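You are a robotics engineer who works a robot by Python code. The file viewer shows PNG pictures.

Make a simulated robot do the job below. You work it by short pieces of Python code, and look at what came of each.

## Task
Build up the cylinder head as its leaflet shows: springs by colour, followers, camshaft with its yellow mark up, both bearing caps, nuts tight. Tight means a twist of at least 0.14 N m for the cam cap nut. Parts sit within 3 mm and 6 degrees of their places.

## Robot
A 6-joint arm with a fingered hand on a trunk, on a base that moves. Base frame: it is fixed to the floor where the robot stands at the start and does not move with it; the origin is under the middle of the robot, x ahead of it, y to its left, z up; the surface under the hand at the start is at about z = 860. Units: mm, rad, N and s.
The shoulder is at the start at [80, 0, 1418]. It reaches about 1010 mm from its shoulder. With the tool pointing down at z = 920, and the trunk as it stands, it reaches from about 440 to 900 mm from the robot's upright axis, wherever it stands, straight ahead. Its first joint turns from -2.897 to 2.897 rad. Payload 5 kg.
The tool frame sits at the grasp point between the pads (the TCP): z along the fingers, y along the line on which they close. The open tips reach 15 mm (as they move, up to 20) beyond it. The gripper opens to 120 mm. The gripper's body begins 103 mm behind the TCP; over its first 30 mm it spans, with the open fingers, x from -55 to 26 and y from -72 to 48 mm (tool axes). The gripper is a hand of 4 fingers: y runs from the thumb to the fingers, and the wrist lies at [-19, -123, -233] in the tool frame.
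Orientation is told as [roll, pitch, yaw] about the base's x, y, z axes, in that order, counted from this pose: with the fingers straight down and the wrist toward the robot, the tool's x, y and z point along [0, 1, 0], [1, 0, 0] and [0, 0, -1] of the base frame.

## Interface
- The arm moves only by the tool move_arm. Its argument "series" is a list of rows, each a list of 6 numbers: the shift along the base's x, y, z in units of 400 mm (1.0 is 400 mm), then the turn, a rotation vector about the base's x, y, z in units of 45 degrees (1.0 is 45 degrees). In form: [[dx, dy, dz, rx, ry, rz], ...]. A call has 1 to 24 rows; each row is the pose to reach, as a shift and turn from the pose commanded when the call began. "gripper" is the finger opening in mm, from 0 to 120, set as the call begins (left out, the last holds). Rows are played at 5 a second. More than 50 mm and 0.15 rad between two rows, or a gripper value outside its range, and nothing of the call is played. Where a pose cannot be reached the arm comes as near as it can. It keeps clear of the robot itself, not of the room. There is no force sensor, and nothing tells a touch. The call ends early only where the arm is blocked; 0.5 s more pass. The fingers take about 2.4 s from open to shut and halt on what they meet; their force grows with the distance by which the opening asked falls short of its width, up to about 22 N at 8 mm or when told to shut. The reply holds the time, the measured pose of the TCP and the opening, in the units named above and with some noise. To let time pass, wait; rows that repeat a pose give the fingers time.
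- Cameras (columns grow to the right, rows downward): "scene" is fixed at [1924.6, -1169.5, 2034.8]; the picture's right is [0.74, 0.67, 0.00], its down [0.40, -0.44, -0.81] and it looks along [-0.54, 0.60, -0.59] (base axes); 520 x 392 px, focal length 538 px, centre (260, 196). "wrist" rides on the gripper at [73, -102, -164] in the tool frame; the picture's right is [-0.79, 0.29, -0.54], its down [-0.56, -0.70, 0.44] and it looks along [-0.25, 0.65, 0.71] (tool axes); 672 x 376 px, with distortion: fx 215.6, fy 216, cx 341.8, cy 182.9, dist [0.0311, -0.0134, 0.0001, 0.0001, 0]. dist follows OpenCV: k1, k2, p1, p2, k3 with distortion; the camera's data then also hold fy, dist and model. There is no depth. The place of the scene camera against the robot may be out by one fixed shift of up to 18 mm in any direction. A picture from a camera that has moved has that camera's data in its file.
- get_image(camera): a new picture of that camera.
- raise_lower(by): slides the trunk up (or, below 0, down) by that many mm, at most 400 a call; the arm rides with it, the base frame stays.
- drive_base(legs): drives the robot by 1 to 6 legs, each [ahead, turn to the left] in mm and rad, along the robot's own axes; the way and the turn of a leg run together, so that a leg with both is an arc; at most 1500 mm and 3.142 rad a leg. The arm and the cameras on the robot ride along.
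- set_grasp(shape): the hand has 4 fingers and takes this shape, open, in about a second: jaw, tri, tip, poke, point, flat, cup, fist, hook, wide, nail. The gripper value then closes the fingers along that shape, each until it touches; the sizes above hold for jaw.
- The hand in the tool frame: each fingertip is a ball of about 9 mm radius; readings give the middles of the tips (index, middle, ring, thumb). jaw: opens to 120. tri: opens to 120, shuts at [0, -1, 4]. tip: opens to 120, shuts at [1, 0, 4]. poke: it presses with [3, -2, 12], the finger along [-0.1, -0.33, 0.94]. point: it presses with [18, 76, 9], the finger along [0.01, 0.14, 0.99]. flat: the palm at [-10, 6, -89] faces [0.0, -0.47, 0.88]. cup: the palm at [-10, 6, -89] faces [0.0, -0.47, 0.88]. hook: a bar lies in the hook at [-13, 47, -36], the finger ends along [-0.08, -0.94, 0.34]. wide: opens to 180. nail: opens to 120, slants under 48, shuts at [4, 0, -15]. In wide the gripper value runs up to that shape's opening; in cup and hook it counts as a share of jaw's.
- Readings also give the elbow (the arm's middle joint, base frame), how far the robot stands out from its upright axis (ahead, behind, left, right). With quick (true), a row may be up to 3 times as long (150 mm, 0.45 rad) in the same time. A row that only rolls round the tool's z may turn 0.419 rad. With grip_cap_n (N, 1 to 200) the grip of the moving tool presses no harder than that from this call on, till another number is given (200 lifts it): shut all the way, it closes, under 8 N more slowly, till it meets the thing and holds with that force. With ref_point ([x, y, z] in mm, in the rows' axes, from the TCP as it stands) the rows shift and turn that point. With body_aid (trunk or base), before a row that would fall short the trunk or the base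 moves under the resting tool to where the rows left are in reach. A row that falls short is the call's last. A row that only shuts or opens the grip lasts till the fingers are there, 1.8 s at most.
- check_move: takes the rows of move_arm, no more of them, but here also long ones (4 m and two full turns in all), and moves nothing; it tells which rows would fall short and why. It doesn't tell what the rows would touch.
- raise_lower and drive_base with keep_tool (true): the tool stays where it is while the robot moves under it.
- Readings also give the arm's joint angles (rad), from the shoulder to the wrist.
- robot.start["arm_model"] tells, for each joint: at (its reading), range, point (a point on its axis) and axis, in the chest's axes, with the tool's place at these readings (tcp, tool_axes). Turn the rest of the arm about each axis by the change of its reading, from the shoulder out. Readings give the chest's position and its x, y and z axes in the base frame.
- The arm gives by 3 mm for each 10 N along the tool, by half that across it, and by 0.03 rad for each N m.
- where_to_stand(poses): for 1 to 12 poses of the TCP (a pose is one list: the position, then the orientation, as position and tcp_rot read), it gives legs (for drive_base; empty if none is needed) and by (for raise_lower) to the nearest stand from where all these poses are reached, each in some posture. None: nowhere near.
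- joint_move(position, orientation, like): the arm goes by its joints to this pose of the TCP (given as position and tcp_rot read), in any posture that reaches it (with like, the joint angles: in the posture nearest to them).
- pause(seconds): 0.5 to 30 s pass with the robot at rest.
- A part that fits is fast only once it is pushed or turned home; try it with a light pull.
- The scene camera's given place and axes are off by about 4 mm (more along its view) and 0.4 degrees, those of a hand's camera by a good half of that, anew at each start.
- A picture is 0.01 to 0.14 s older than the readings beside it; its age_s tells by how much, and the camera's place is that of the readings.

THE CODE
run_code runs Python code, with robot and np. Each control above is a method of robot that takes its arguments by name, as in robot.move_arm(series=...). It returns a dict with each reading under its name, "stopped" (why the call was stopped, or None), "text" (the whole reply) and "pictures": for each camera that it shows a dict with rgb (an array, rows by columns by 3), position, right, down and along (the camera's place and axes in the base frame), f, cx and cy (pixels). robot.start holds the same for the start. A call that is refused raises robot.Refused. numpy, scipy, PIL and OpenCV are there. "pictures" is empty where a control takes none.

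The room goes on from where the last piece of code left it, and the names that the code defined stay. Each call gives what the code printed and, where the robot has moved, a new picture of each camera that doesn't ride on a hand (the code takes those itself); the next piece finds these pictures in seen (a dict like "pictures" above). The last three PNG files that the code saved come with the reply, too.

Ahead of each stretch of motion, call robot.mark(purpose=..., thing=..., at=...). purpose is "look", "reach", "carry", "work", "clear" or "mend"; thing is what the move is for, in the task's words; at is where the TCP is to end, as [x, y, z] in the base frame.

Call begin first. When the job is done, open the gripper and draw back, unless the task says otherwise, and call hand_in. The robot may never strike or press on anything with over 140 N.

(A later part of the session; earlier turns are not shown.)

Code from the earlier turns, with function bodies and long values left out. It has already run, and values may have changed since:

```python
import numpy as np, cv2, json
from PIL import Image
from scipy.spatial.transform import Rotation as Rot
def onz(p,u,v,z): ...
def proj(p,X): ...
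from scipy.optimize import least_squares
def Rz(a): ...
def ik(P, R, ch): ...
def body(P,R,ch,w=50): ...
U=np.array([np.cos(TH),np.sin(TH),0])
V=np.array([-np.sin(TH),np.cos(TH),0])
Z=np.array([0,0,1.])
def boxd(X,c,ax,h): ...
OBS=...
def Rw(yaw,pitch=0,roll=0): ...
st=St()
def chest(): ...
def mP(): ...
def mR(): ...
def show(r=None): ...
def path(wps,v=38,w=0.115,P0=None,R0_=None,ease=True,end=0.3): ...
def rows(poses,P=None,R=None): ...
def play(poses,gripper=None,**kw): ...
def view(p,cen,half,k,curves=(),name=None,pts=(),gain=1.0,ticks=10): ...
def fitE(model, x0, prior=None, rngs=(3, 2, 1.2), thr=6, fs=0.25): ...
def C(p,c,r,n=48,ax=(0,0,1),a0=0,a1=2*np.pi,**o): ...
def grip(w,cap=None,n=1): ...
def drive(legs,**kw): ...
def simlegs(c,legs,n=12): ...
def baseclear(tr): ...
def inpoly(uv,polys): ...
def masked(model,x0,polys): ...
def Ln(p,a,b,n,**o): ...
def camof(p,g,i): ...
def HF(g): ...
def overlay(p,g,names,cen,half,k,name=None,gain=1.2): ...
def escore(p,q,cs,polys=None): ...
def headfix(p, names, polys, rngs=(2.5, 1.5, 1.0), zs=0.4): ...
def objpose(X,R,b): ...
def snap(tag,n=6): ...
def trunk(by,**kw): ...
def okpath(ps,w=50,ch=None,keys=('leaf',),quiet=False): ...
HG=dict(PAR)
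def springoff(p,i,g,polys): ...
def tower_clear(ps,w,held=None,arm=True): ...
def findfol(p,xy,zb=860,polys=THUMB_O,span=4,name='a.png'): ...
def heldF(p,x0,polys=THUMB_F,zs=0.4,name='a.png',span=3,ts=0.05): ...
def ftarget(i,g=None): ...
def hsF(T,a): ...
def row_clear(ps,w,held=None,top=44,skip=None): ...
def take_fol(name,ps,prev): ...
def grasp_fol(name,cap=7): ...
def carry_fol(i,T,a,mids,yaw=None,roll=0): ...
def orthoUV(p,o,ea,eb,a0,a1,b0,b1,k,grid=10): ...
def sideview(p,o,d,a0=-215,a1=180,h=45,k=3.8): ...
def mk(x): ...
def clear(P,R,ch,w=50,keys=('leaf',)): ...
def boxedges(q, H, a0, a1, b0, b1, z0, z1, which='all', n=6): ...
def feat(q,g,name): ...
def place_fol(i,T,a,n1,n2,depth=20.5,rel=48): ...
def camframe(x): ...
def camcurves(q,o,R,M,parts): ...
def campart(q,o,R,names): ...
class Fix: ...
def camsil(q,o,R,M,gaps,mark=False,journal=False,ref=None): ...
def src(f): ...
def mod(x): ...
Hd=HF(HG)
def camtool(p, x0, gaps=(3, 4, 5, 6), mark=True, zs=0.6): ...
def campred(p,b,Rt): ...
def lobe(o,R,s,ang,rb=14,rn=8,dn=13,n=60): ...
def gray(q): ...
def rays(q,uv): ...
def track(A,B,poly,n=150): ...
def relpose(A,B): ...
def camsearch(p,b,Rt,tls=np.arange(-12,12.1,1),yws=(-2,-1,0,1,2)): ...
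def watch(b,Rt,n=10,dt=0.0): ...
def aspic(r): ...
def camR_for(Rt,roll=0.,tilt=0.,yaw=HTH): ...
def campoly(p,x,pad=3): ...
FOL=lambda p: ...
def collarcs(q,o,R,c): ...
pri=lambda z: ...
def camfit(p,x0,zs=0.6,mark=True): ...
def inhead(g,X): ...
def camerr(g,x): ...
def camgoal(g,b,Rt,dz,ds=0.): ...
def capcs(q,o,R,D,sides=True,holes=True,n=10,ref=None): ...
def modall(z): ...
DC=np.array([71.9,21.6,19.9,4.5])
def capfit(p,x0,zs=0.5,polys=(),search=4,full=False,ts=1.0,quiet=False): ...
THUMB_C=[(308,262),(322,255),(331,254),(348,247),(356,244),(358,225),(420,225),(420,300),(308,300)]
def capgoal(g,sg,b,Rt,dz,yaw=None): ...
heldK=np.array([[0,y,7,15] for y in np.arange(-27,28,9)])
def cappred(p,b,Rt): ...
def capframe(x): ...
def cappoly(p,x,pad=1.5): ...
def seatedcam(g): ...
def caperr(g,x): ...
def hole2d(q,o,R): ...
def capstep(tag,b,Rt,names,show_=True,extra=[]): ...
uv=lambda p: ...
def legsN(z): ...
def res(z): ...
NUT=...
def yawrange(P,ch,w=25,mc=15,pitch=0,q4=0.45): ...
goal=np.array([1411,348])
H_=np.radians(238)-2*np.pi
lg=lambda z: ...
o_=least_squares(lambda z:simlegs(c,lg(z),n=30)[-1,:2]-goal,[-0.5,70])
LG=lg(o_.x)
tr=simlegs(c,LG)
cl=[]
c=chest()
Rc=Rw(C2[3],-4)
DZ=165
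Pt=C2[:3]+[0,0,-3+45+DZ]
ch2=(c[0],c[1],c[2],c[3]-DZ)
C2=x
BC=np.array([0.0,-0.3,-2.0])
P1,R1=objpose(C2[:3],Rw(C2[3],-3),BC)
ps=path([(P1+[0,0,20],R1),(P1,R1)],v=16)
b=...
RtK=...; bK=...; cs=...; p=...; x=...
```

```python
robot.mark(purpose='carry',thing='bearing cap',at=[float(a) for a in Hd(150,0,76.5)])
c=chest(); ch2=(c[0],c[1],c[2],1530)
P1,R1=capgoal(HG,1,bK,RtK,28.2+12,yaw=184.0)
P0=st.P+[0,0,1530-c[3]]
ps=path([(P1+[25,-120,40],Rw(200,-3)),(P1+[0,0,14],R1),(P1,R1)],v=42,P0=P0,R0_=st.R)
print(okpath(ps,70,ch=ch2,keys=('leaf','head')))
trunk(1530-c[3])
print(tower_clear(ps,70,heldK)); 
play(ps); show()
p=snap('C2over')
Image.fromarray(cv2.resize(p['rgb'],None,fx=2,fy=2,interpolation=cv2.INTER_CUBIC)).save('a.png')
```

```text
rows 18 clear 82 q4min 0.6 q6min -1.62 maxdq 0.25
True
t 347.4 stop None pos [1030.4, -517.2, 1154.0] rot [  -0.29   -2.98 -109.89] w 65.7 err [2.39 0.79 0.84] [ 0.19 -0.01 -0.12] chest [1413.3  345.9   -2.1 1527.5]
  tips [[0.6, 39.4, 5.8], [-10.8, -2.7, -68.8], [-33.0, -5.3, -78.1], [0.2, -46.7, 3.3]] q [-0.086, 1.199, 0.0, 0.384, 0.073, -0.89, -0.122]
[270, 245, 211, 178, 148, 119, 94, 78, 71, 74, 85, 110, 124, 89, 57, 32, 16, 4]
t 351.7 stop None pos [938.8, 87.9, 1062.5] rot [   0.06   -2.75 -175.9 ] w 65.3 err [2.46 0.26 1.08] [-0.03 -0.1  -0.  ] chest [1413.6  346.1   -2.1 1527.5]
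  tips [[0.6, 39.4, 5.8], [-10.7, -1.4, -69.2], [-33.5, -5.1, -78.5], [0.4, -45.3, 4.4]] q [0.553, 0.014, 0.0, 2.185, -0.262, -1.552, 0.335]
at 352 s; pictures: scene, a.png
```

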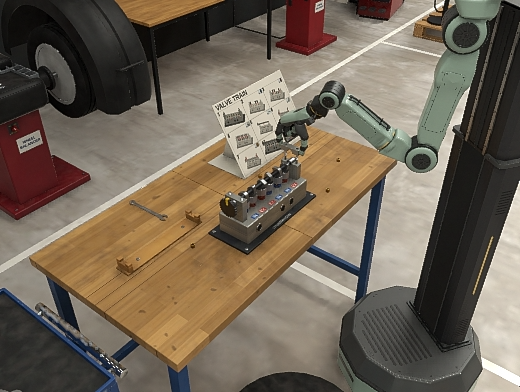

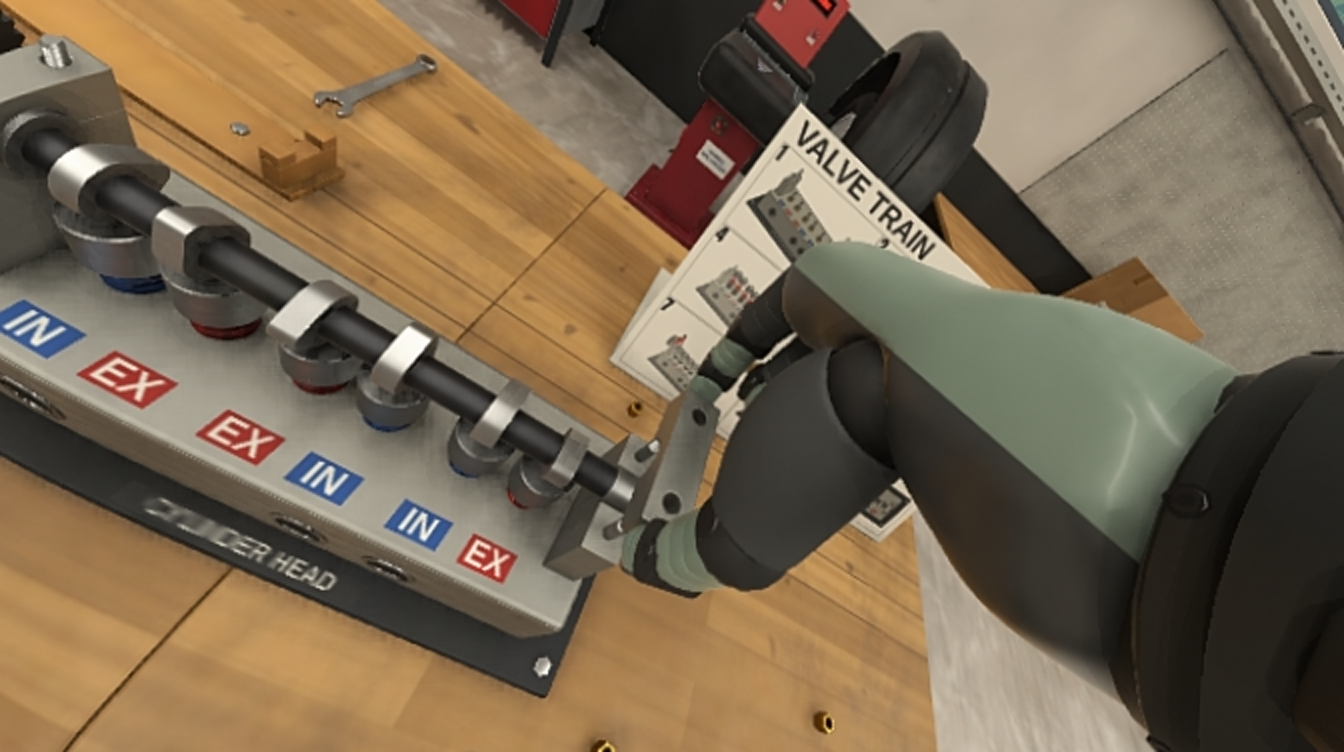

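```python
THUMB_C=[(308,265),(322,258),(331,257),(348,250),(356,246),(358,225),(420,225),(420,300),(308,300)]
HAND_T=[(308,265),(331,257),(356,246),(358,215),(342,194),(352,165),(400,118),(430,118),(672,170),(672,376),(570,376),(480,290),(445,235),(385,298),(345,301),(310,287)]
names=['T+','W+','S++','S+-','L6','L5','L4','L3','L2','L1']
x,bK2,RtK2,cs=capfit(p,cappred(p,bK,RtK),search=1,polys=[THUMB_C],zs=0.15,ts=0.05); print(hole2d(p,*capframe(x)).round(2))
polys=campoly(p,seatedcam(HG),pad=2)+[HAND_T,cappoly(p,x)]+FOL(p)
g=headfix(p,names,polys,rngs=(4,3,2,1.5,1.0)); caperr(g,x)
q=camof(p,g,p['id'])
view(p,(320,240),(52,52),10,[np.concatenate([c[1] for n in names for c in feat(q,g,n)]),np.concatenate(cs)],'a.png',gain=1.5)
overlay(p,g,names+['T-','W-'],(140,150),(140,150),3.5,'b.png')
```

```text
cap [ 943.47   87.63 1068.3  -176.1     0.08    0.4 ] res 0.102 101 | tool [ 0.61 -4.35 -6.01] long [-0.2   2.83] up [-0.35  2.83]
[[335.37 251.3    4.44]
 [349.17 208.21   4.3 ]]
res [('C2over', 178, 0.1)]
head [952.09, -61.79, 945.53, 3.93]
  holes at the cap bottom (s,b,z) [[149.5, 25.68, 102.9], [149.52, -22.32, 102.83]]
at 352 s; pictures: a.png, b.png
```

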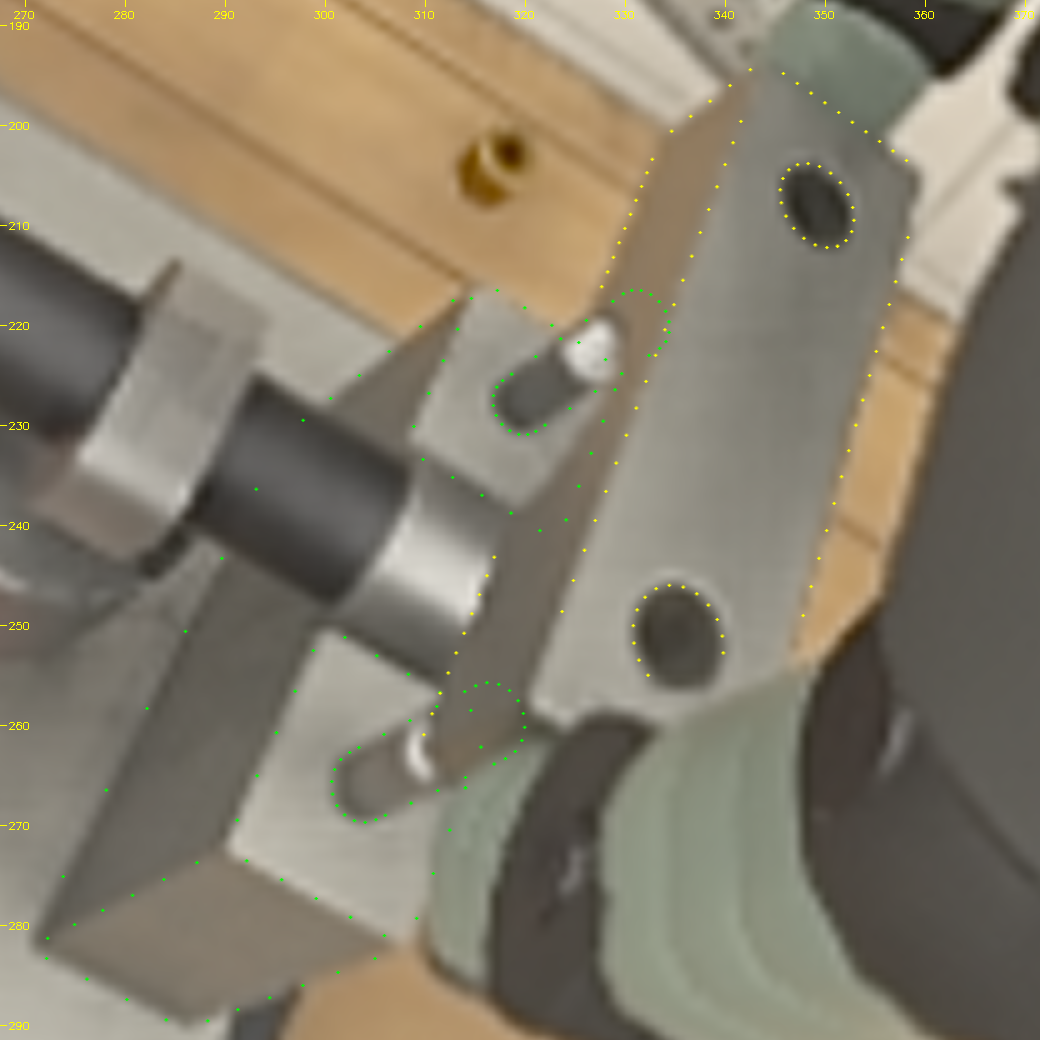

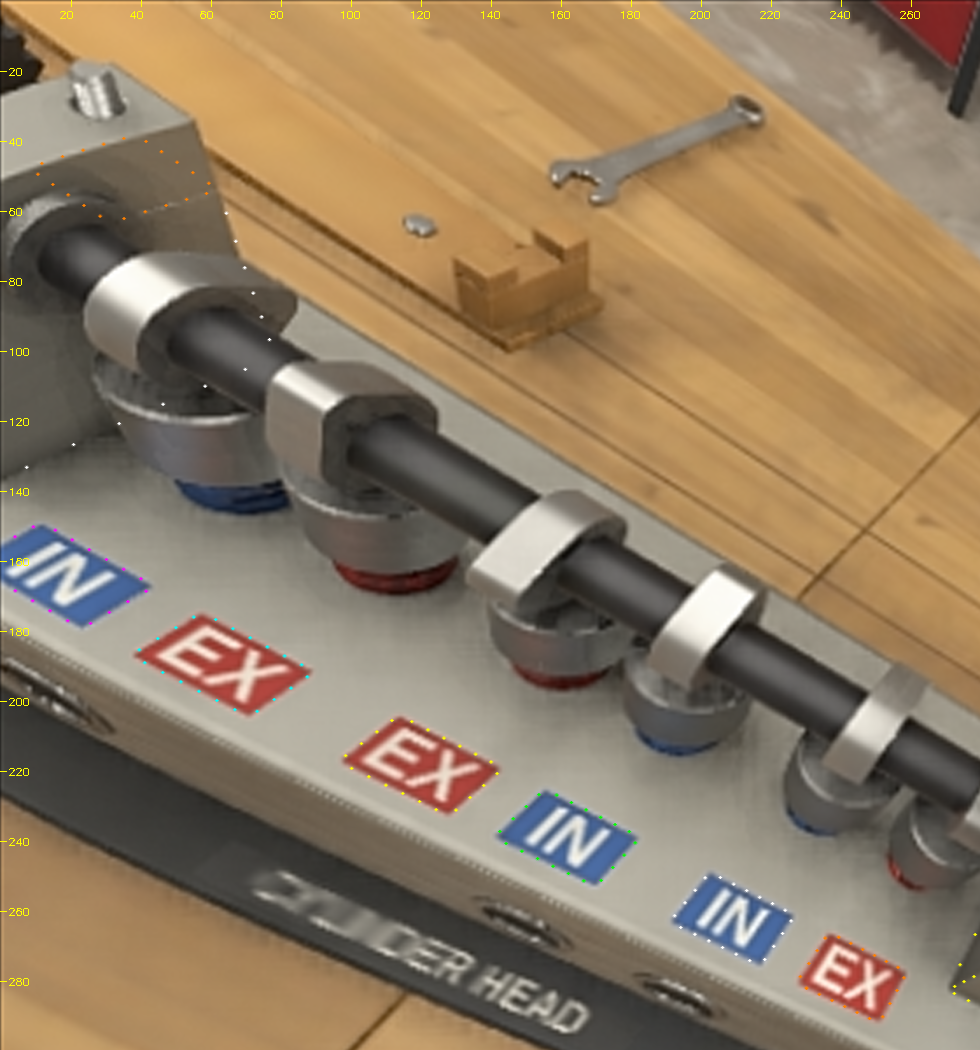

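```python
def caphand(p,b,Rt):
    # only sideways shift and turn in the hand are free
    def X(d): return cappred(p,b+[d[0],d[1],0],Rot.from_rotvec(np.radians(d[2])*Rt[:,2]).as_matrix()@Rt)
    mod=masked(lambda d:capcs(p,*capframe(X(d)),DC,ref=X([0,0,0])),[0,0,0],[THUMB_C])
    d,r,n=fitE(mod,[0,0,0],None,rngs=(2,1.2,1.0)); b2=b+[d[0],d[1],0]; Rt2=Rot.from_rotvec(np.radians(d[2])*Rt[:,2]).as_matrix()@Rt
    print('in hand',b2.round(2),'moved',d.round(2),'res',round(r,3),'holes px',hole2d(p,*capframe(X(d)))[:,:2].round(2).tolist()); return X(d),b2,Rt2,[c[1] for c in mod(d)]
def capstep(tag,b,Rt,names):
    p=snap(tag); x,b2,Rt2,cs=caphand(p,b,Rt)
    polys=campoly(p,seatedcam(HG),pad=2)+[HAND_T,cappoly(p,x)]+FOL(p)
    g=headfix(p,names,polys,rngs=(3,2,1.5,1.0)); caperr(g,x); q=camof(p,g,p['id'])
    view(p,(325,235),(52,52),10,[np.concatenate([c[1] for n in names for c in feat(q,g,n)]),np.concatenate(cs)],'a.png',gain=1.5)
    return p,g,x,b2,Rt2
x,bK,RtK,cs=caphand(p,bK,RtK); caperr(g,x)
P1,R1=capgoal(g,1,bK,RtK,28.2+3,yaw=g['hth']+180); print(P1-st.P,Rot.from_matrix(R1@st.R.T).as_rotvec(degrees=True))
play(path([(P1,R1)],v=5)); show()
p,g,x,bK,RtK=capstep('C2low',bK,RtK,names)
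```

```text
in hand [-0.23 -3.09 -3.81] moved [-0.46  0.28 -0.08] res 0.19 holes px [[335.38, 251.3], [349.18, 208.21]]
  holes at the cap bottom (s,b,z) [[150.38, 24.3, 100.75], [150.33, -23.7, 100.7]]
[ -0.25  -0.48 -10.03] [ 0.4   0.09 -0.06]
t 352.9 stop None pos [938.1, 87.1, 1053.4] rot [  -0.4    -2.92 -175.84] w 65.3 err [ 2.01 -0.06  2.01] [0.02 0.02 0.09] chest [1413.5  346.3   -2.1 1527.5]
  tips [[0.6, 39.4, 5.8], [-10.7, -1.4, -69.2], [-33.5, -5.1, -78.5], [0.4, -45.3, 4.4]] q [0.545, 0.003, 0.0, 2.164, -0.274, -1.518, 0.346]
in hand [-0.26 -3.12 -3.81] moved [-0.03 -0.04 -0.06] res 0.161 holes px [[335.36, 251.3], [349.19, 208.21]]
res [('C2low', 166, 0.1)]
head [952.53, -61.78, 945.61, 4.03]
  holes at the cap bottom (s,b,z) [[149.76, 23.35, 91.49], [149.81, -24.65, 91.59]]
at 353 s; pictures: scene, a.png
```

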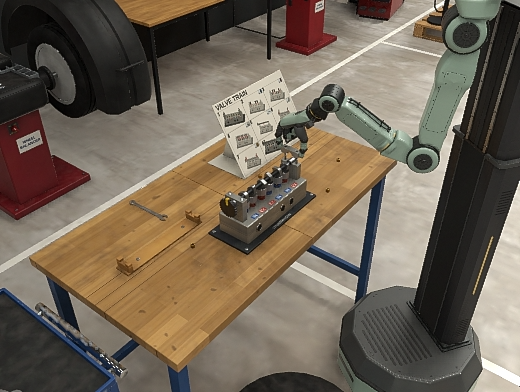

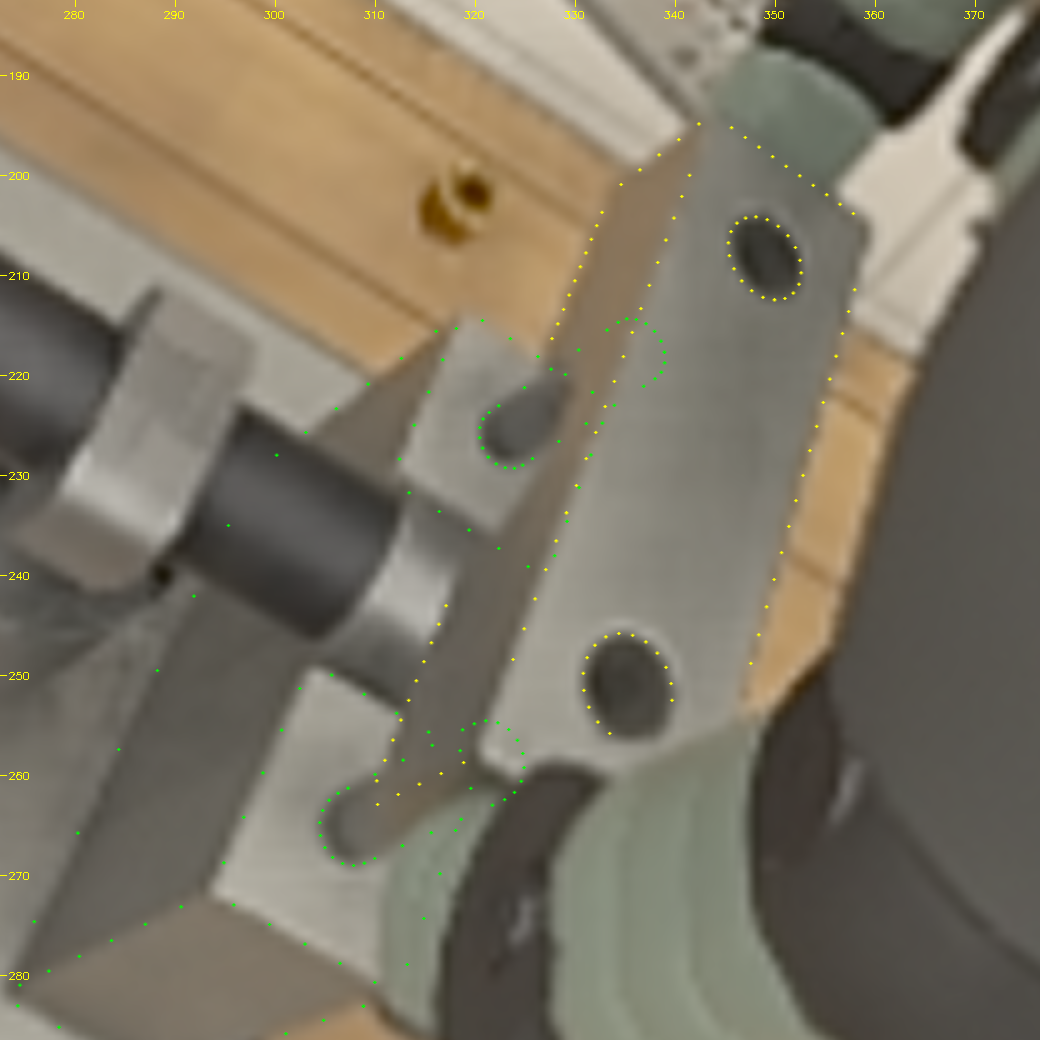

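```python
d=0.75*U+0.2*V
play([(st.P+d+[0,0,-z],st.R) for z in (2,4.5,7,9)]); show()
p,g,x,b2,Rt2=capstep('C2in',bK,RtK,names)
```

```text
t 354.0 stop None pos [939.0, 88.6, 1044.3] rot [  -0.4    -2.92 -175.84] w 65.3 err [2.17 1.19 1.91] [0.02 0.02 0.09] chest [1413.4  346.2   -2.1 1527.5]
  tips [[0.6, 39.4, 5.8], [-10.7, -1.4, -69.2], [-33.5, -5.1, -78.5], [0.4, -45.3, 4.4]] q [0.546, -0.009, 0.0, 2.149, -0.274, -1.492, 0.353]
in hand [-0.23 -3.09 -3.81] moved [ 0.03  0.03 -0.08] res 0.189 holes px [[335.36, 251.3], [349.18, 208.19]]
res [('C2in', 146, 0.2)]
head [952.84, -60.91, 945.61, 4.0]
  holes at the cap bottom (s,b,z) [[150.3, 23.88, 82.39], [150.4, -24.12, 82.49]]
at 354 s; pictures: scene, a.png
```

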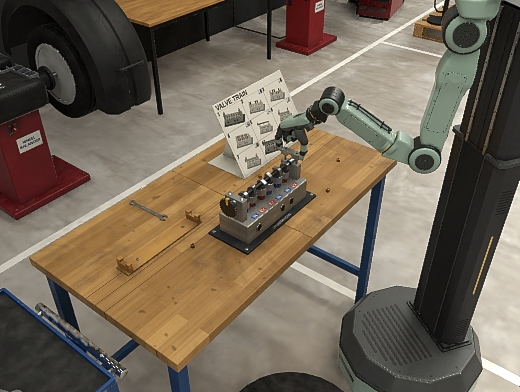

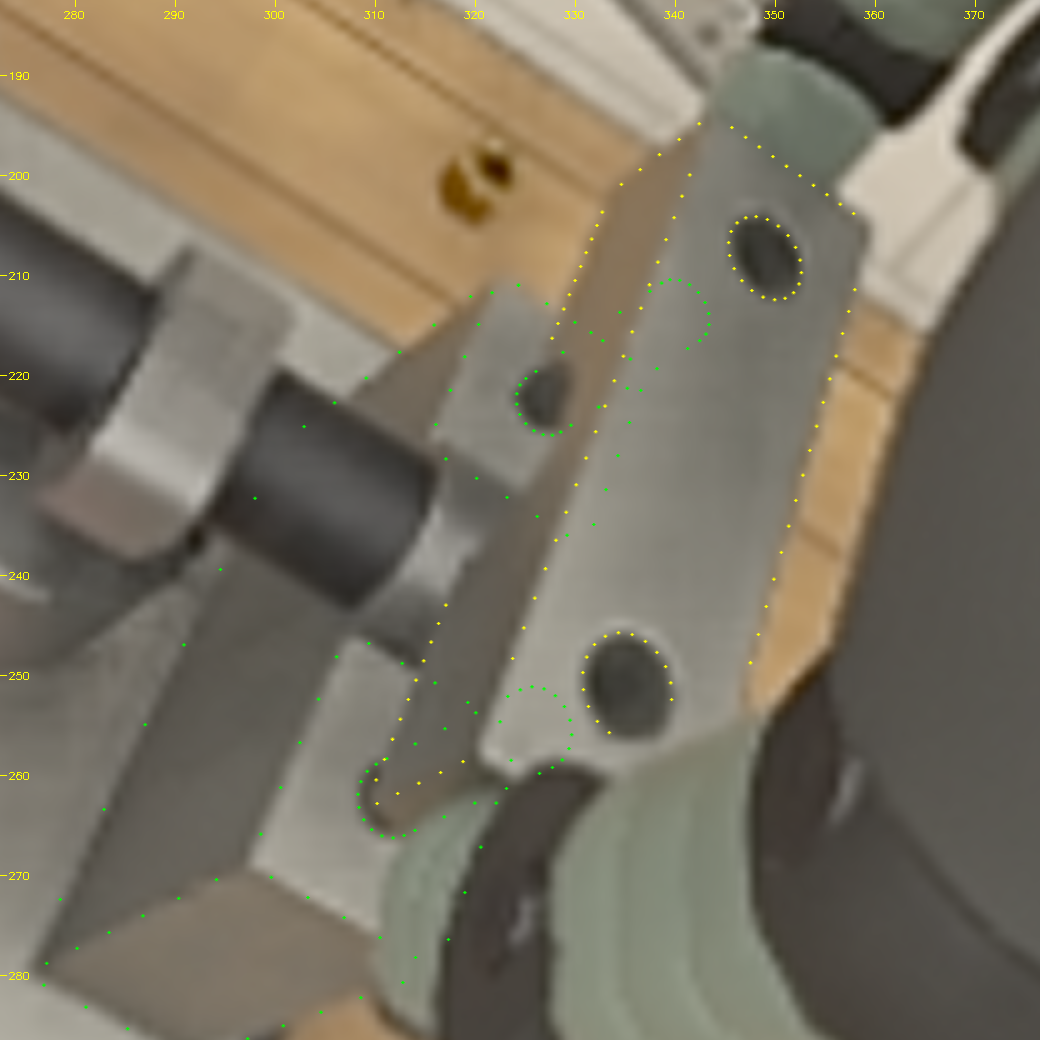

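```python
d=-0.3*V
play([(st.P+d+[0,0,-z],st.R) for z in (3,8,13,17,21,23.6)]); show()
p=snap('C2down'); x=cappred(p,bK,RtK)
g=headfix(p,['W+','L6','L5','L4','L3','L2','L1'],campoly(p,seatedcam(HG),pad=2)+[HAND_T,cappoly(p,x)]+FOL(p),rngs=(3,2,1.5,1.0)); caperr(g,x); q=camof(p,g,p['id'])
view(p,(325,235),(52,52),10,[np.concatenate([c[1] for n in ['W+','S++','S+-'] for c in feat(q,g,n)]),np.concatenate([c[1] for c in capcs(p,*capframe(x),DC)])],'a.png',gain=1.5)
PI={q['tag']:q for q in st.pics}
for nm,c in NUT.items():
    L=[]
    for q in st.pics:
        uv=proj(q,c)[0]; d=c-q['position']
        if d@q['along']>50 and 10<uv[0]<660 and 10<uv[1]<366 and not inpoly([uv],[HAND_T])[0]: L.append((round(np.linalg.norm(d)),q['tag'],uv.round().tolist()))
    print(nm,sorted(L)[:8])
```

```text
t 355.5 stop None pos [939.5, 86.7, 1022.0] rot [  -0.29   -2.98 -175.84] w 65.0 err [ 2.65 -0.42  3.21] [-0.09  0.07  0.1 ] chest [1412.7  347.1   -2.1 1527.5]
  tips [[0.6, 39.4, 5.8], [-10.7, -1.4, -69.2], [-33.5, -5.1, -78.5], [0.4, -45.3, 4.4]] q [0.545, -0.033, 0.0, 2.101, -0.276, -1.424, 0.374]
res [('C2down', 128, 0.2)]
head [953.1, -62.23, 945.86, 3.98]
  holes at the cap bottom (s,b,z) [[149.74, 24.03, 59.81], [149.75, -23.97, 59.96]]
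N1 [(219, 'B3held', [288.0, 206.0]), (256, 'B3hover', [274.0, 222.0]), (429, 'f6low', [20.0, 84.0]), (439, 'f6hover', [33.0, 92.0]), (503, 'C2down', [429.0, 363.0]), (516, 'C2in', [417.0, 361.0]), (523, 'C2low', [414.0, 362.0]), (529, 'C2over', [411.0, 360.0])]
N2 [(158, 'R3held', [187.0, 275.0]), (198, 'R3hover', [160.0, 268.0]), (352, 'f6rel', [239.0, 144.0]), (353, 'f6down', [239.0, 144.0]), (376, 'f6low', [236.0, 153.0]), (386, 'f6hover', [238.0, 156.0]), (396, 'v6hover', [287.0, 361.0]), (422, 'camrel', [140.0, 93.0])]
N3 [(282, 'F2hover', [171.0, 194.0]), (306, 'B1at', [312.0, 116.0]), (307, 'B1held', [311.0, 116.0]), (312, 'R3held', [298.0, 28.0]), (336, 'R3hover', [275.0, 46.0]), (343, 'B1hover', [295.0, 138.0]), (402, 'v6down', [338.0, 186.0]), (402, 'v6rel', [338.0, 187.0])]
N4 [(234, 'C1at', [69.0, 109.0]), (235, 'C1held', [69.0, 110.0]), (269, 'camheld3', [299.0, 138.0]), (270, 'camback3', [305.0, 137.0]), (271, 'camback2', [299.0, 139.0]), (272, 'campre2', [299.0, 138.0]), (273, 'camheld4', [291.0, 135.0]), (273, 'campre3', [291.0, 135.0])]
at 355 s; pictures: scene, a.png
```

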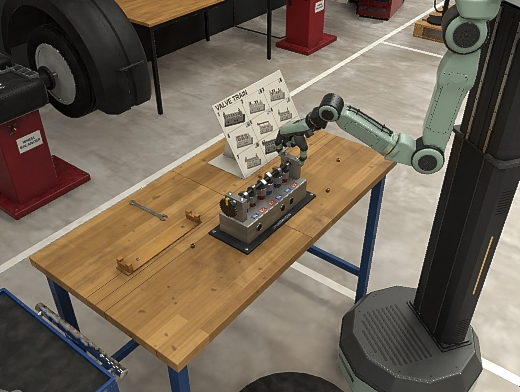

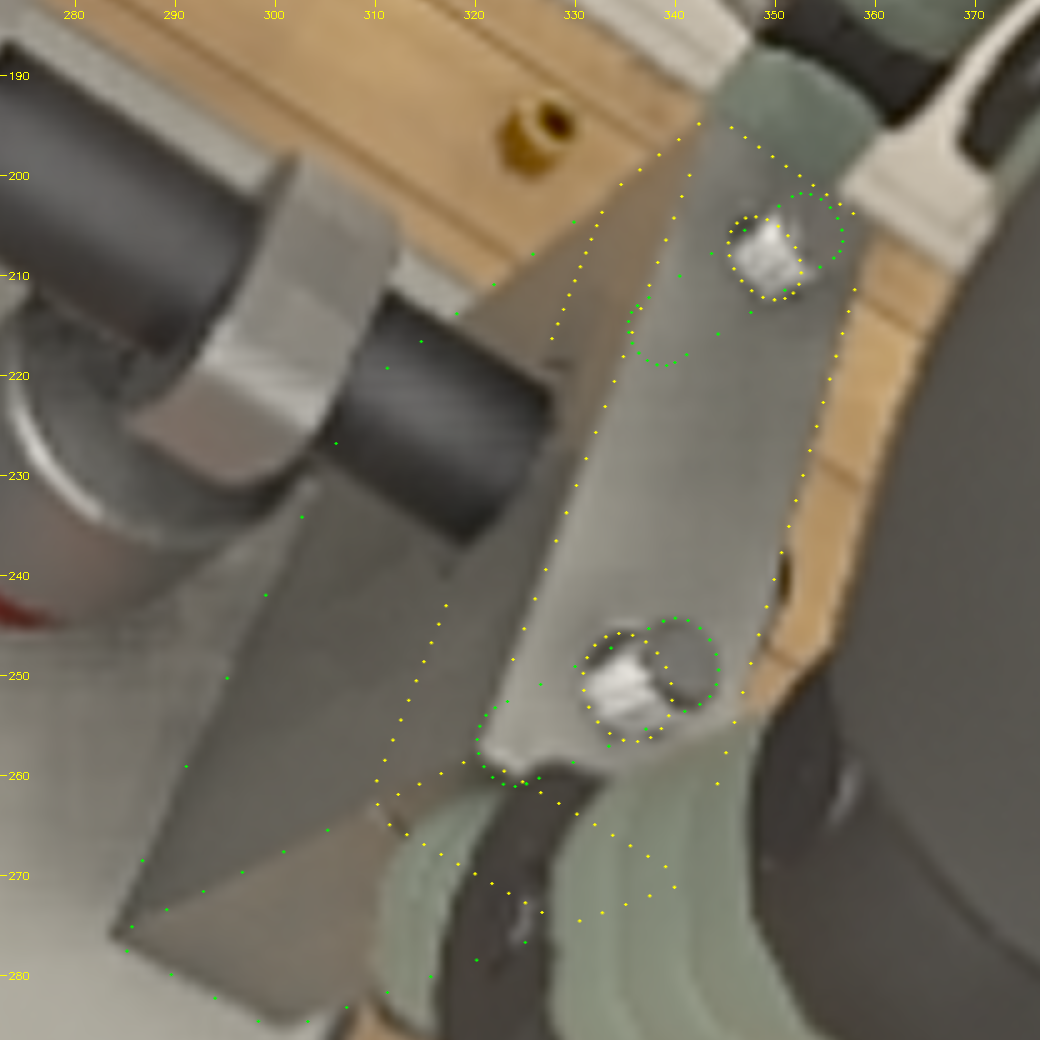

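```python
def nutframe(x):   # x: centre of the top face, yaw of a flat's normal, [tilts]
    R=Rz(np.radians(x[3])) if len(x)==4 else Rot.from_euler('ZYX',x[3:6],degrees=True).as_matrix()
    return np.array(x[:3],float),R
def nutcs(q,o,R,D,ref=None,n=4,hole=True,bottom=True):
    AF,Hh,rh=D; rc=AF/np.sqrt(3); o_,R_=(o,R) if ref is None else nutframe(ref); c=R_.T@(np.array(q['position'])-o_); c/=np.linalg.norm(c)
    Vx=lambda k,z:o+R@[rc*np.cos(np.radians(60*k-30)),rc*np.sin(np.radians(60*k-30)),z]
    vis=[c@[np.cos(np.radians(60*k)),np.sin(np.radians(60*k)),0]>0.0 for k in range(6)]; out=[]
    yl=dict(chan=lambda im:1.5*(im[...,0]-im[...,2])/(im.sum(-1)+30)*255)
    for k in range(6):
        out.append(Ln(q,Vx(k,0),Vx(k+1,0),n))
        if vis[k] and bottom: out.append(Ln(q,Vx(k,-Hh),Vx(k+1,-Hh),n))
        if vis[k]!=vis[k-1]: out.append(Ln(q,Vx(k,0),Vx(k,-Hh),n))
    if hole: out.append(C(q,o,rh,16,ax=R[:,2]))
    return out
def brass(q,c,half=12):
    u=proj(q,c)[0]; x0,y0=int(u[0])-half,int(u[1])-half; im=q['f32'][max(y0,0):y0+2*half,max(x0,0):x0+2*half]
    m=(im[...,2]<0.33*im[...,0])&(im[...,0]>50); yy,xx=np.nonzero(m); return (xx.mean()+max(x0,0),yy.mean()+max(y0,0)) if m.sum()>4 else tuple(u)
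def nutsearch(q,x0,D,r=3,yaws=range(0,60,6),step=0.75,polys=()):
    best=None
    for yw in yaws:
        for dx in np.arange(-r,r+.01,step):
            for dy in np.arange(-r,r+.01,step):
                xx=np.array(x0,float); xx[:2]+=[dx,dy]; xx[3]=yw; cs=nutcs(q,*nutframe(xx),D,n=3); sc=escore(q,q,[(c[1],c[2]) for c in cs]).mean()
                if best is None or sc>best[0]: best=(sc,xx)
    return best[1]
sets=[('N2','R3held'),('N2','R3hover'),('N1','B3held'),('N1','B3hover'),('N4','C1at'),('N4','camheld3'),('N3','F2hover'),('N3','R3held')]
ims=[]
for nm,t in sets:
    q=PI[t]; u=brass(q,NUT[nm]); ims.append(view(q,u,(17,17),10,[],None,gain=1.3,ticks=10))
Image.fromarray(np.vstack([np.hstack(ims[:4]),np.hstack(ims[4:])])).save('a.png')
```

```text
at 355 s; pictures: a.png
```

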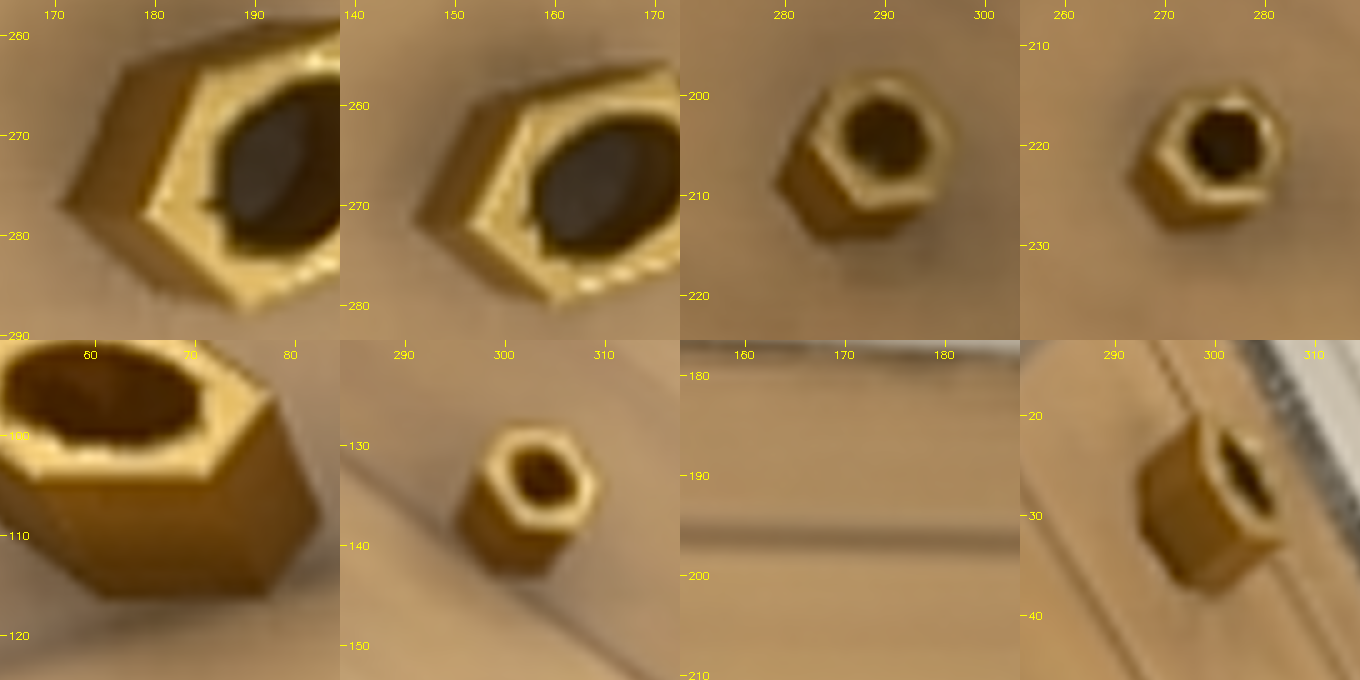

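```python
sets=[('N2','R3held',(195,272.5)),('N2','R3hover',(165.5,268)),('N1','B3held',(290,204.3)),('N1','B3hover',(276,220)),('N4','C1at',(60.5,96)),('N4','camheld3',(303.5,133.3)),('N3','R3held',(302.5,26)),('N3','C2down',(328,194.7))]
DN=np.array([13,11,4.2]); X0=[]
for nm,t,u in sets:
    q=PI[t]; X0.append(nutsearch(q,np.r_[onz(q,*u,871),0],DN,r=1.0,step=0.5))
def modall(z):
    out=[]
    for i,(nm,t,u) in enumerate(sets): out+=nutcs(PI[t],*nutframe(np.r_[z[3+3*i:5+3*i],860+z[1],z[5+3*i]]),z[:3],ref=X0[i],n=5)
    return out
z0=np.r_[DN,np.concatenate([x[[0,1,3]] for x in X0])]
z,r,n=fitE(modall,z0,None,rngs=(2,1.5,1.0)); print(z[:3],r,n)
ims=[]
for i,(nm,t,u) in enumerate(sets):
    x=np.r_[z[3+3*i:5+3*i],860+z[1],z[5+3*i]]; print(nm,t,x.round(1)); q=PI[t]
    ims.append(view(q,x[:3]-[0,0,5],(21,21),8,[np.concatenate([c[1] for c in nutcs(q,*nutframe(x),z[:3],n=5)])],None,gain=1.3,ticks=10))
Image.fromarray(np.vstack([np.hstack(ims[:4]),np.hstack(ims[4:])])).save('a.png'); DN=z[:3].copy(); ZN=z.copy()
```

```text
[12.57 11.8   4.36] 0.19751433759925735 499
N2 R3held [1033.1  197.1  871.8   53.9]
N2 R3hover [1033.9  198.   871.8   53.8]
N1 B3held [942.7 395.2 871.8  43.9]
N1 B3hover [942.3 395.2 871.8  36.3]
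N4 C1at [ 893.4 -342.3  871.8   40.7]
N4 camheld3 [ 892.9 -342.8  871.8   43.5]
N3 R3held [786.9 100.2 871.8  11.1]
N3 C2down [787.4  98.7 871.8   3.3]
at 355 s; pictures: a.png
```

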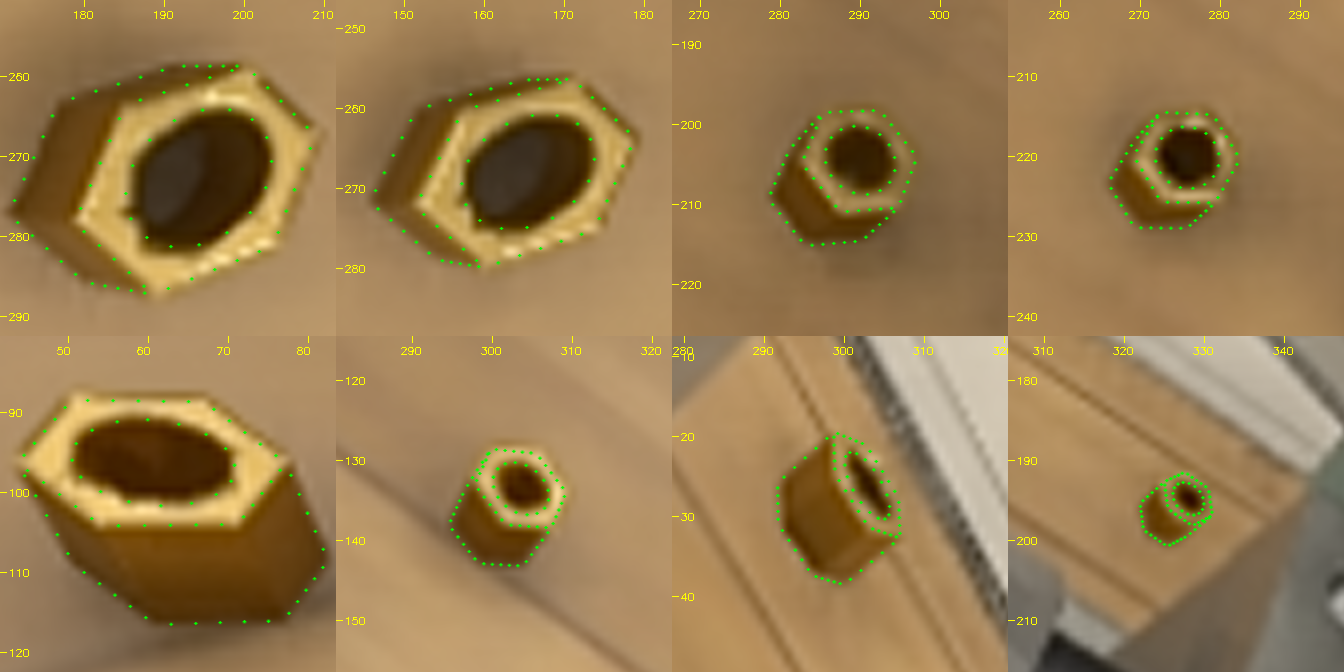

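```python
DN=np.array([12.7,11.9,4.35])
NP={'N1':np.array([942.5,395.2,871.9,42.]),'N2':np.array([1033.5,197.5,871.9,53.9]),'N3':np.array([787.1,99.5,871.9,9.]),'N4':np.array([893.1,-342.5,871.9,41.5])}
def head_clear(ps,w,held=None):
    H=HF(HG); out=[]
    for P,R in ps:
        q,S=body(P,R,chest(),w)
        if S is None: out.append(-999); continue
        X=S[:,:3]; r=S[:,3]
        if held is not None: X=np.vstack([X,held[:,:3]@R.T+P]); r=np.r_[r,held[:,3]]
        B=[(H(sg*150,0,40),[36,11,40]) for sg in (-1,1)]+[(H(sg*150,sb*24,86),[7.5,7.5,6]) for sg in (-1,1) for sb in (-1,1)]+[(H(0,0,60),[21,116,21]),(H(-189,0,60),[33,5,33])]
        c=min((boxd(X,o,[U,V,Z],np.array(h,float))-r).min() for o,h in B); out.append(round(min(c,(boxd(X,*OBS['head'])-r).min())))
    return out
n=NP['N2']; Rn=Rw(n[3]+180,0); Ph=n[:3]+[0,0,2+32]
ps=path([(st.P+[0,0,42],st.R),(st.P+[62,75,40],Rw(212,0)),(Ph+[0,2,70],Rn),(Ph,Rn)],v=36)
print(okpath(ps,50)); print(head_clear(ps[:5],86),head_clear(ps[5:],40)); print(np.round([a for a,_ in ps]).tolist())
print(ik(n[:3],Rn,chest()).round(2),head_clear([(n[:3],Rn)],26))
ck=robot.check_move(series=rows(ps)); print(ck['text'])
```

```text
rows 14 clear 46 q4min 1.97 q6min -1.64 maxdq 0.17
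True
[0, 7, 14, 10, 13] [25, 35, 39, 39, 42, 47, 35, 29, 29]
[[937.0, 87.0, 1030.0], [937.0, 87.0, 1054.0], [948.0, 101.0, 1061.0], [962.0, 118.0, 1060.0], [976.0, 135.0, 1060.0], [989.0, 151.0, 1059.0], [1001.0, 164.0, 1058.0], [1011.0, 176.0, 1048.0], [1021.0, 186.0, 1031.0], [1030.0, 196.0, 1004.0], [1034.0, 199.0, 971.0], [1034.0, 199.0, 938.0], [1034.0, 198.0, 916.0], [1034.0, 198.0, 906.0]]
[ 1.15 -0.24  0.    1.87  0.57 -1.32 -1.1 ] [32]
every row is in reach
fingertips at the last pose, as now bent (base frame): [[1013.0, 167.0, 903.0], [1028.0, 206.0, 977.0], [1011.0, 222.0, 986.0], [1063.0, 235.0, 904.0]]
at 355 s; pictures: scene
```

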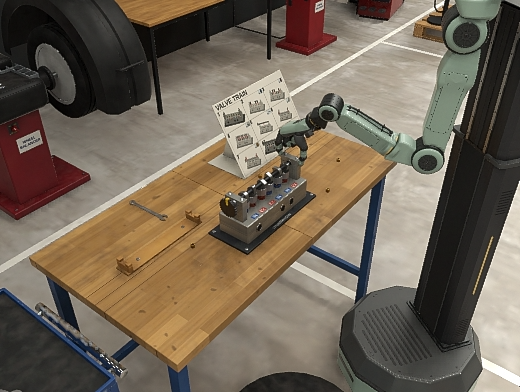

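```python
robot.mark(purpose='clear',thing='bearing cap',at=[float(a) for a in mP()+[0,0,35]])
grip(86)
play(ps[:2])
robot.mark(purpose='reach',thing='cam cap nut',at=[float(a) for a in n[:3]+[0,0,2]])
play(ps[2:],gripper=26); show()
p=snap('N2hover')
def nutfit(p,x0,polys=(),r=3,yaws=None,zfree=False,quiet=False,bottom=True):
    x0=np.array(x0,float); yaws=[x0[3]] if yaws is None else yaws
    x1=nutsearch(p,x0,DN,r=r,yaws=yaws,step=0.5 if r<=2 else 0.75) if r>0 else x0
    X=lambda d:np.r_[d[0],d[1],d[3] if zfree else x0[2],d[2]]
    d0=[x1[0],x1[1],x1[3]]+([x0[2]] if zfree else [])
    mod=masked(lambda d:nutcs(p,*nutframe(X(d)),DN,ref=x1,n=5,bottom=bottom),d0,polys)
    d,res,k=fitE(mod,d0,None,rngs=(1.5,1.0,1.0)); x=X(d); b=p['R'].T@(x[:3]-p['P']); hy=np.degrees(np.arctan2(p['R'][1,1],p['R'][0,1]))
    if not quiet: print('nut',x.round(2),'res',round(res,3),k,'| tool',b.round(2),'turn in hand',round((x[3]-hy+30)%60-30,1))
    return x,b,np.concatenate([c[1] for c in mod(d)])
x,b,cs=nutfit(p,n)
view(p,x[:3],(45,40),12,[cs],'a.png',gain=1.4)
```

```text
t 360.4 stop None pos [1036.0, 198.7, 907.5] rot [   0.17    0.29 -125.99] w 27.0 err [2.5 1.2 1.6] [ 0.13 -0.31  0.11] chest [1412.8  347.3   -2.1 1527.5]
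  tips [[0.9, 21.7, 4.3], [-11.2, -5.4, -55.4], [-33.2, -9.2, -66.6], [0.2, -22.6, 4.4]] q [1.152, -0.237, 0.0, 1.976, 0.555, -1.412, -1.047]
nut [1034.15  197.16  871.9    53.99] res 0.119 50 | tool [-0.7   2.51 35.59] turn in hand -0.0
at 360 s; pictures: scene, a.png
```

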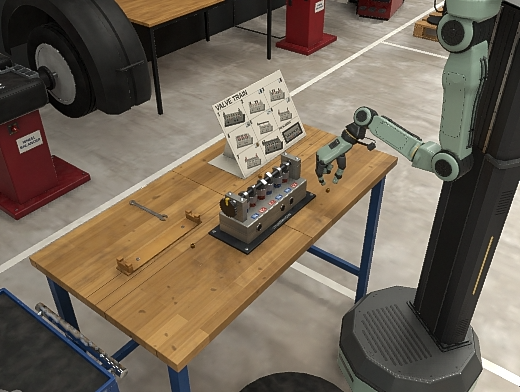

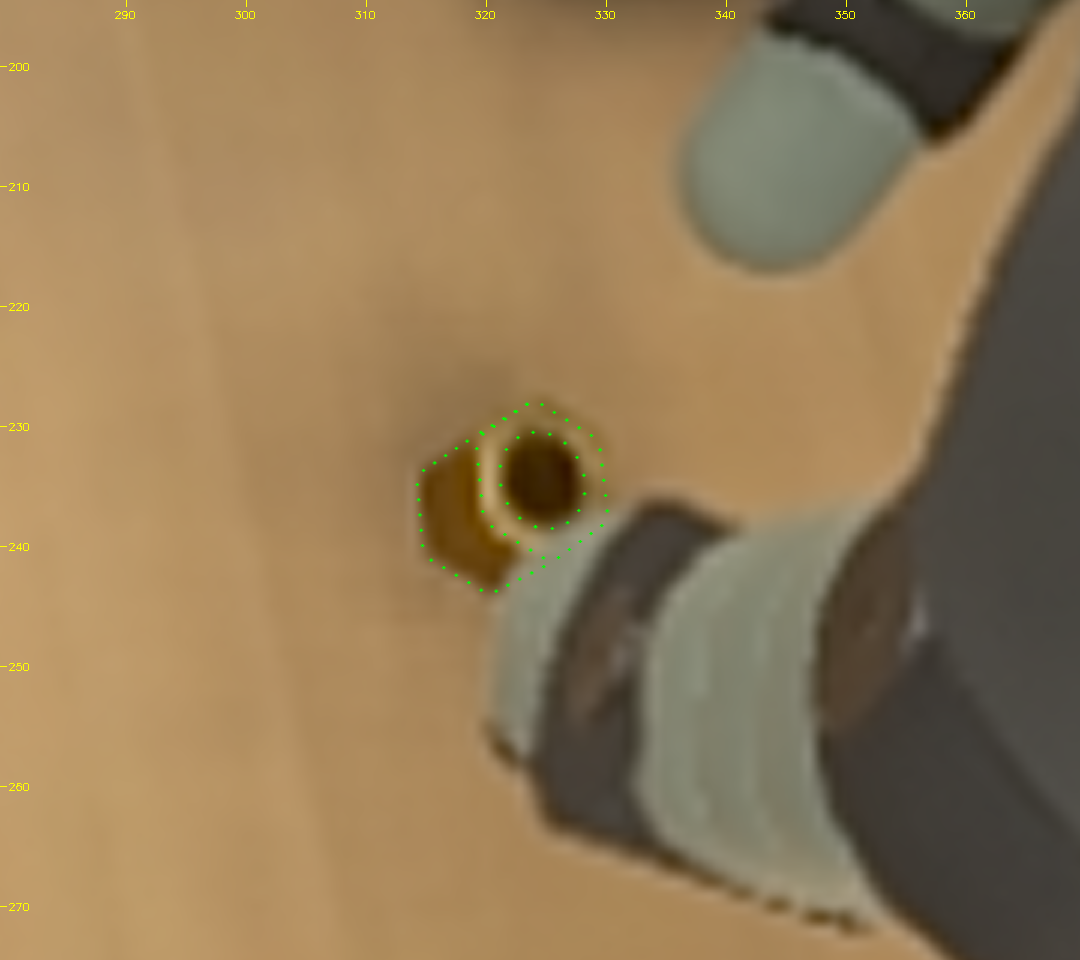

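```python
n=x.copy(); NP['N2']=n
BN=np.array([0.4,-0.3,2.6])
P1,R1=objpose(n[:3],Rw(n[3]+180,0),BN)
ps=path([(P1+[0,0,14],R1),(P1,R1)],v=12); print(P1-st.P)
play(ps); show()
p=snap('N2at')
THUMB_N=[(319,250),(324,241),(332,235),(341,237),(354,235),(360,215),(400,215),(400,290),(319,290)]
x,b,cs=nutfit(p,n,polys=[THUMB_N],r=2)
x2,b2,cs2=nutfit(p,x,polys=[THUMB_N],r=0,zfree=True)
view(p,x[:3],(35,32),15,[cs],'a.png',gain=1.4)
```

```text
[ -2.35  -1.54 -33.  ]
t 361.6 stop None pos [1034.1, 196.5, 875.1] rot [  -0.11   -0.23 -126.22] w 27.0 err [2.95 0.54 2.2 ] [ 0.01 -0.08 -0.11] chest [1412.6  347.4   -2.1 1527.6]
  tips [[0.9, 21.7, 4.3], [-11.2, -5.4, -55.4], [-33.2, -9.2, -66.6], [0.2, -22.6, 4.4]] q [1.148, -0.239, 0.0, 1.88, 0.571, -1.321, -1.098]
nut [1034.6   197.4   871.9    51.05] res 0.195 62 | tool [-0.12 -1.03  3.2 ] turn in hand -2.7
nut [1034.45  197.35  871.68   51.22] res 0.199 62 | tool [-0.22 -0.91  3.42] turn in hand -2.6
at 362 s; pictures: scene, a.png
```

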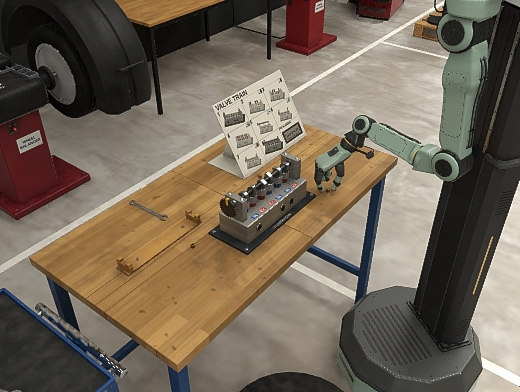

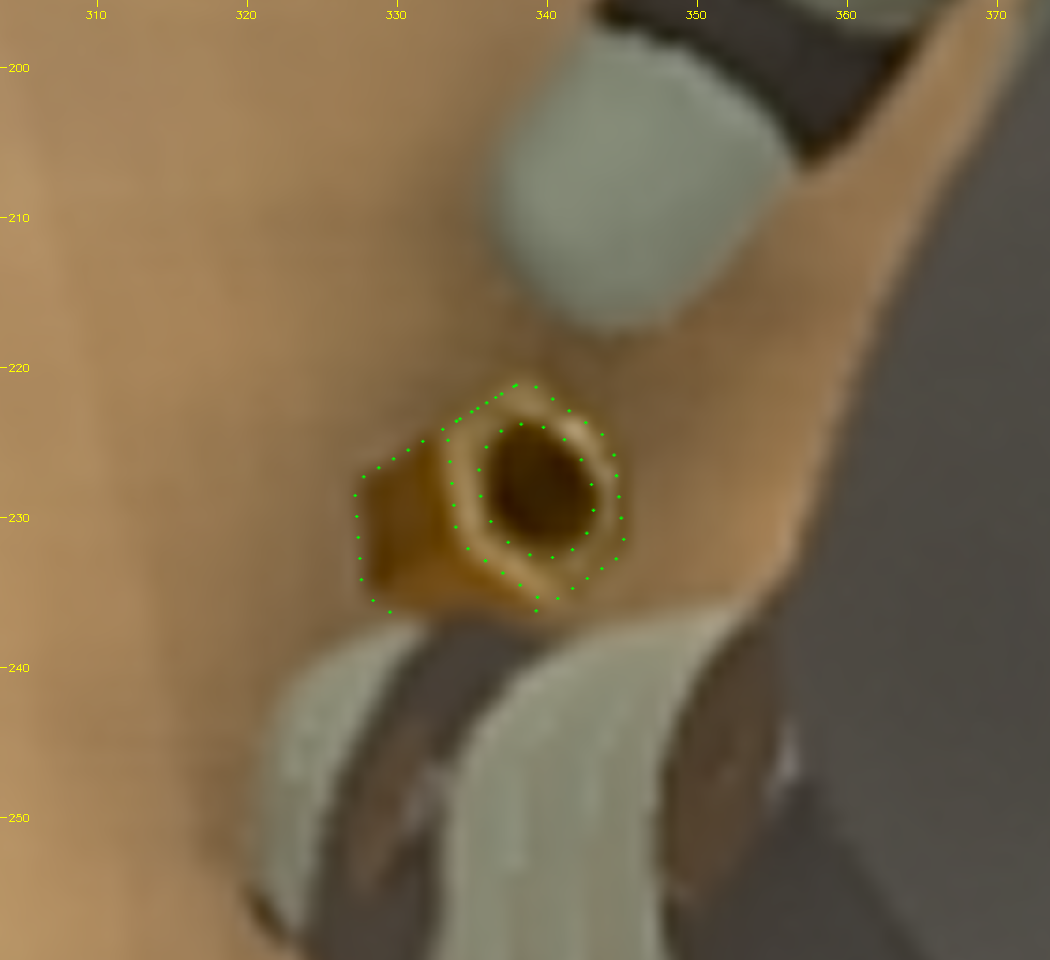

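```python
play([(st.P+mR()@[-0.5,-0.5,1.9],st.R)]*5,gripper=0,grip_cap_n=10); show()
p=snap('N2held')
THUMB_H=[(321,245),(327,236),(335,230),(343,232),(354,231),(360,215),(400,215),(400,290),(321,290)]
x,b,cs=nutfit(p,x,polys=[THUMB_H],r=2)
a=view(p,x[:3],(25,30),14,[cs],None,gain=1.5);b_=view(p,x[:3],(25,30),14,[],None,gain=1.5); Image.fromarray(np.hstack([a,b_])).save('a.png')
```

```text
t 363.1 stop None pos [1032.4, 196.6, 874.7] rot [  -0.06   -0.57 -126.22] w 10.3 err [ 1.37 -0.05  3.7 ] [-0.3   0.08 -0.11] chest [1412.6  347.2   -2.1 1527.5]
  tips [[2.2, 14.4, 4.5], [-10.6, -4.1, -59.0], [-32.5, -7.0, -68.9], [-0.7, -12.9, 2.5]] q [1.152, -0.237, 0.0, 1.876, 0.576, -1.319, -1.103]
nut [1032.68  195.74  871.9    49.21] res 0.195 37 | tool [0.73 0.5  2.8 ] turn in hand -4.6
at 363 s; pictures: scene, a.png
```

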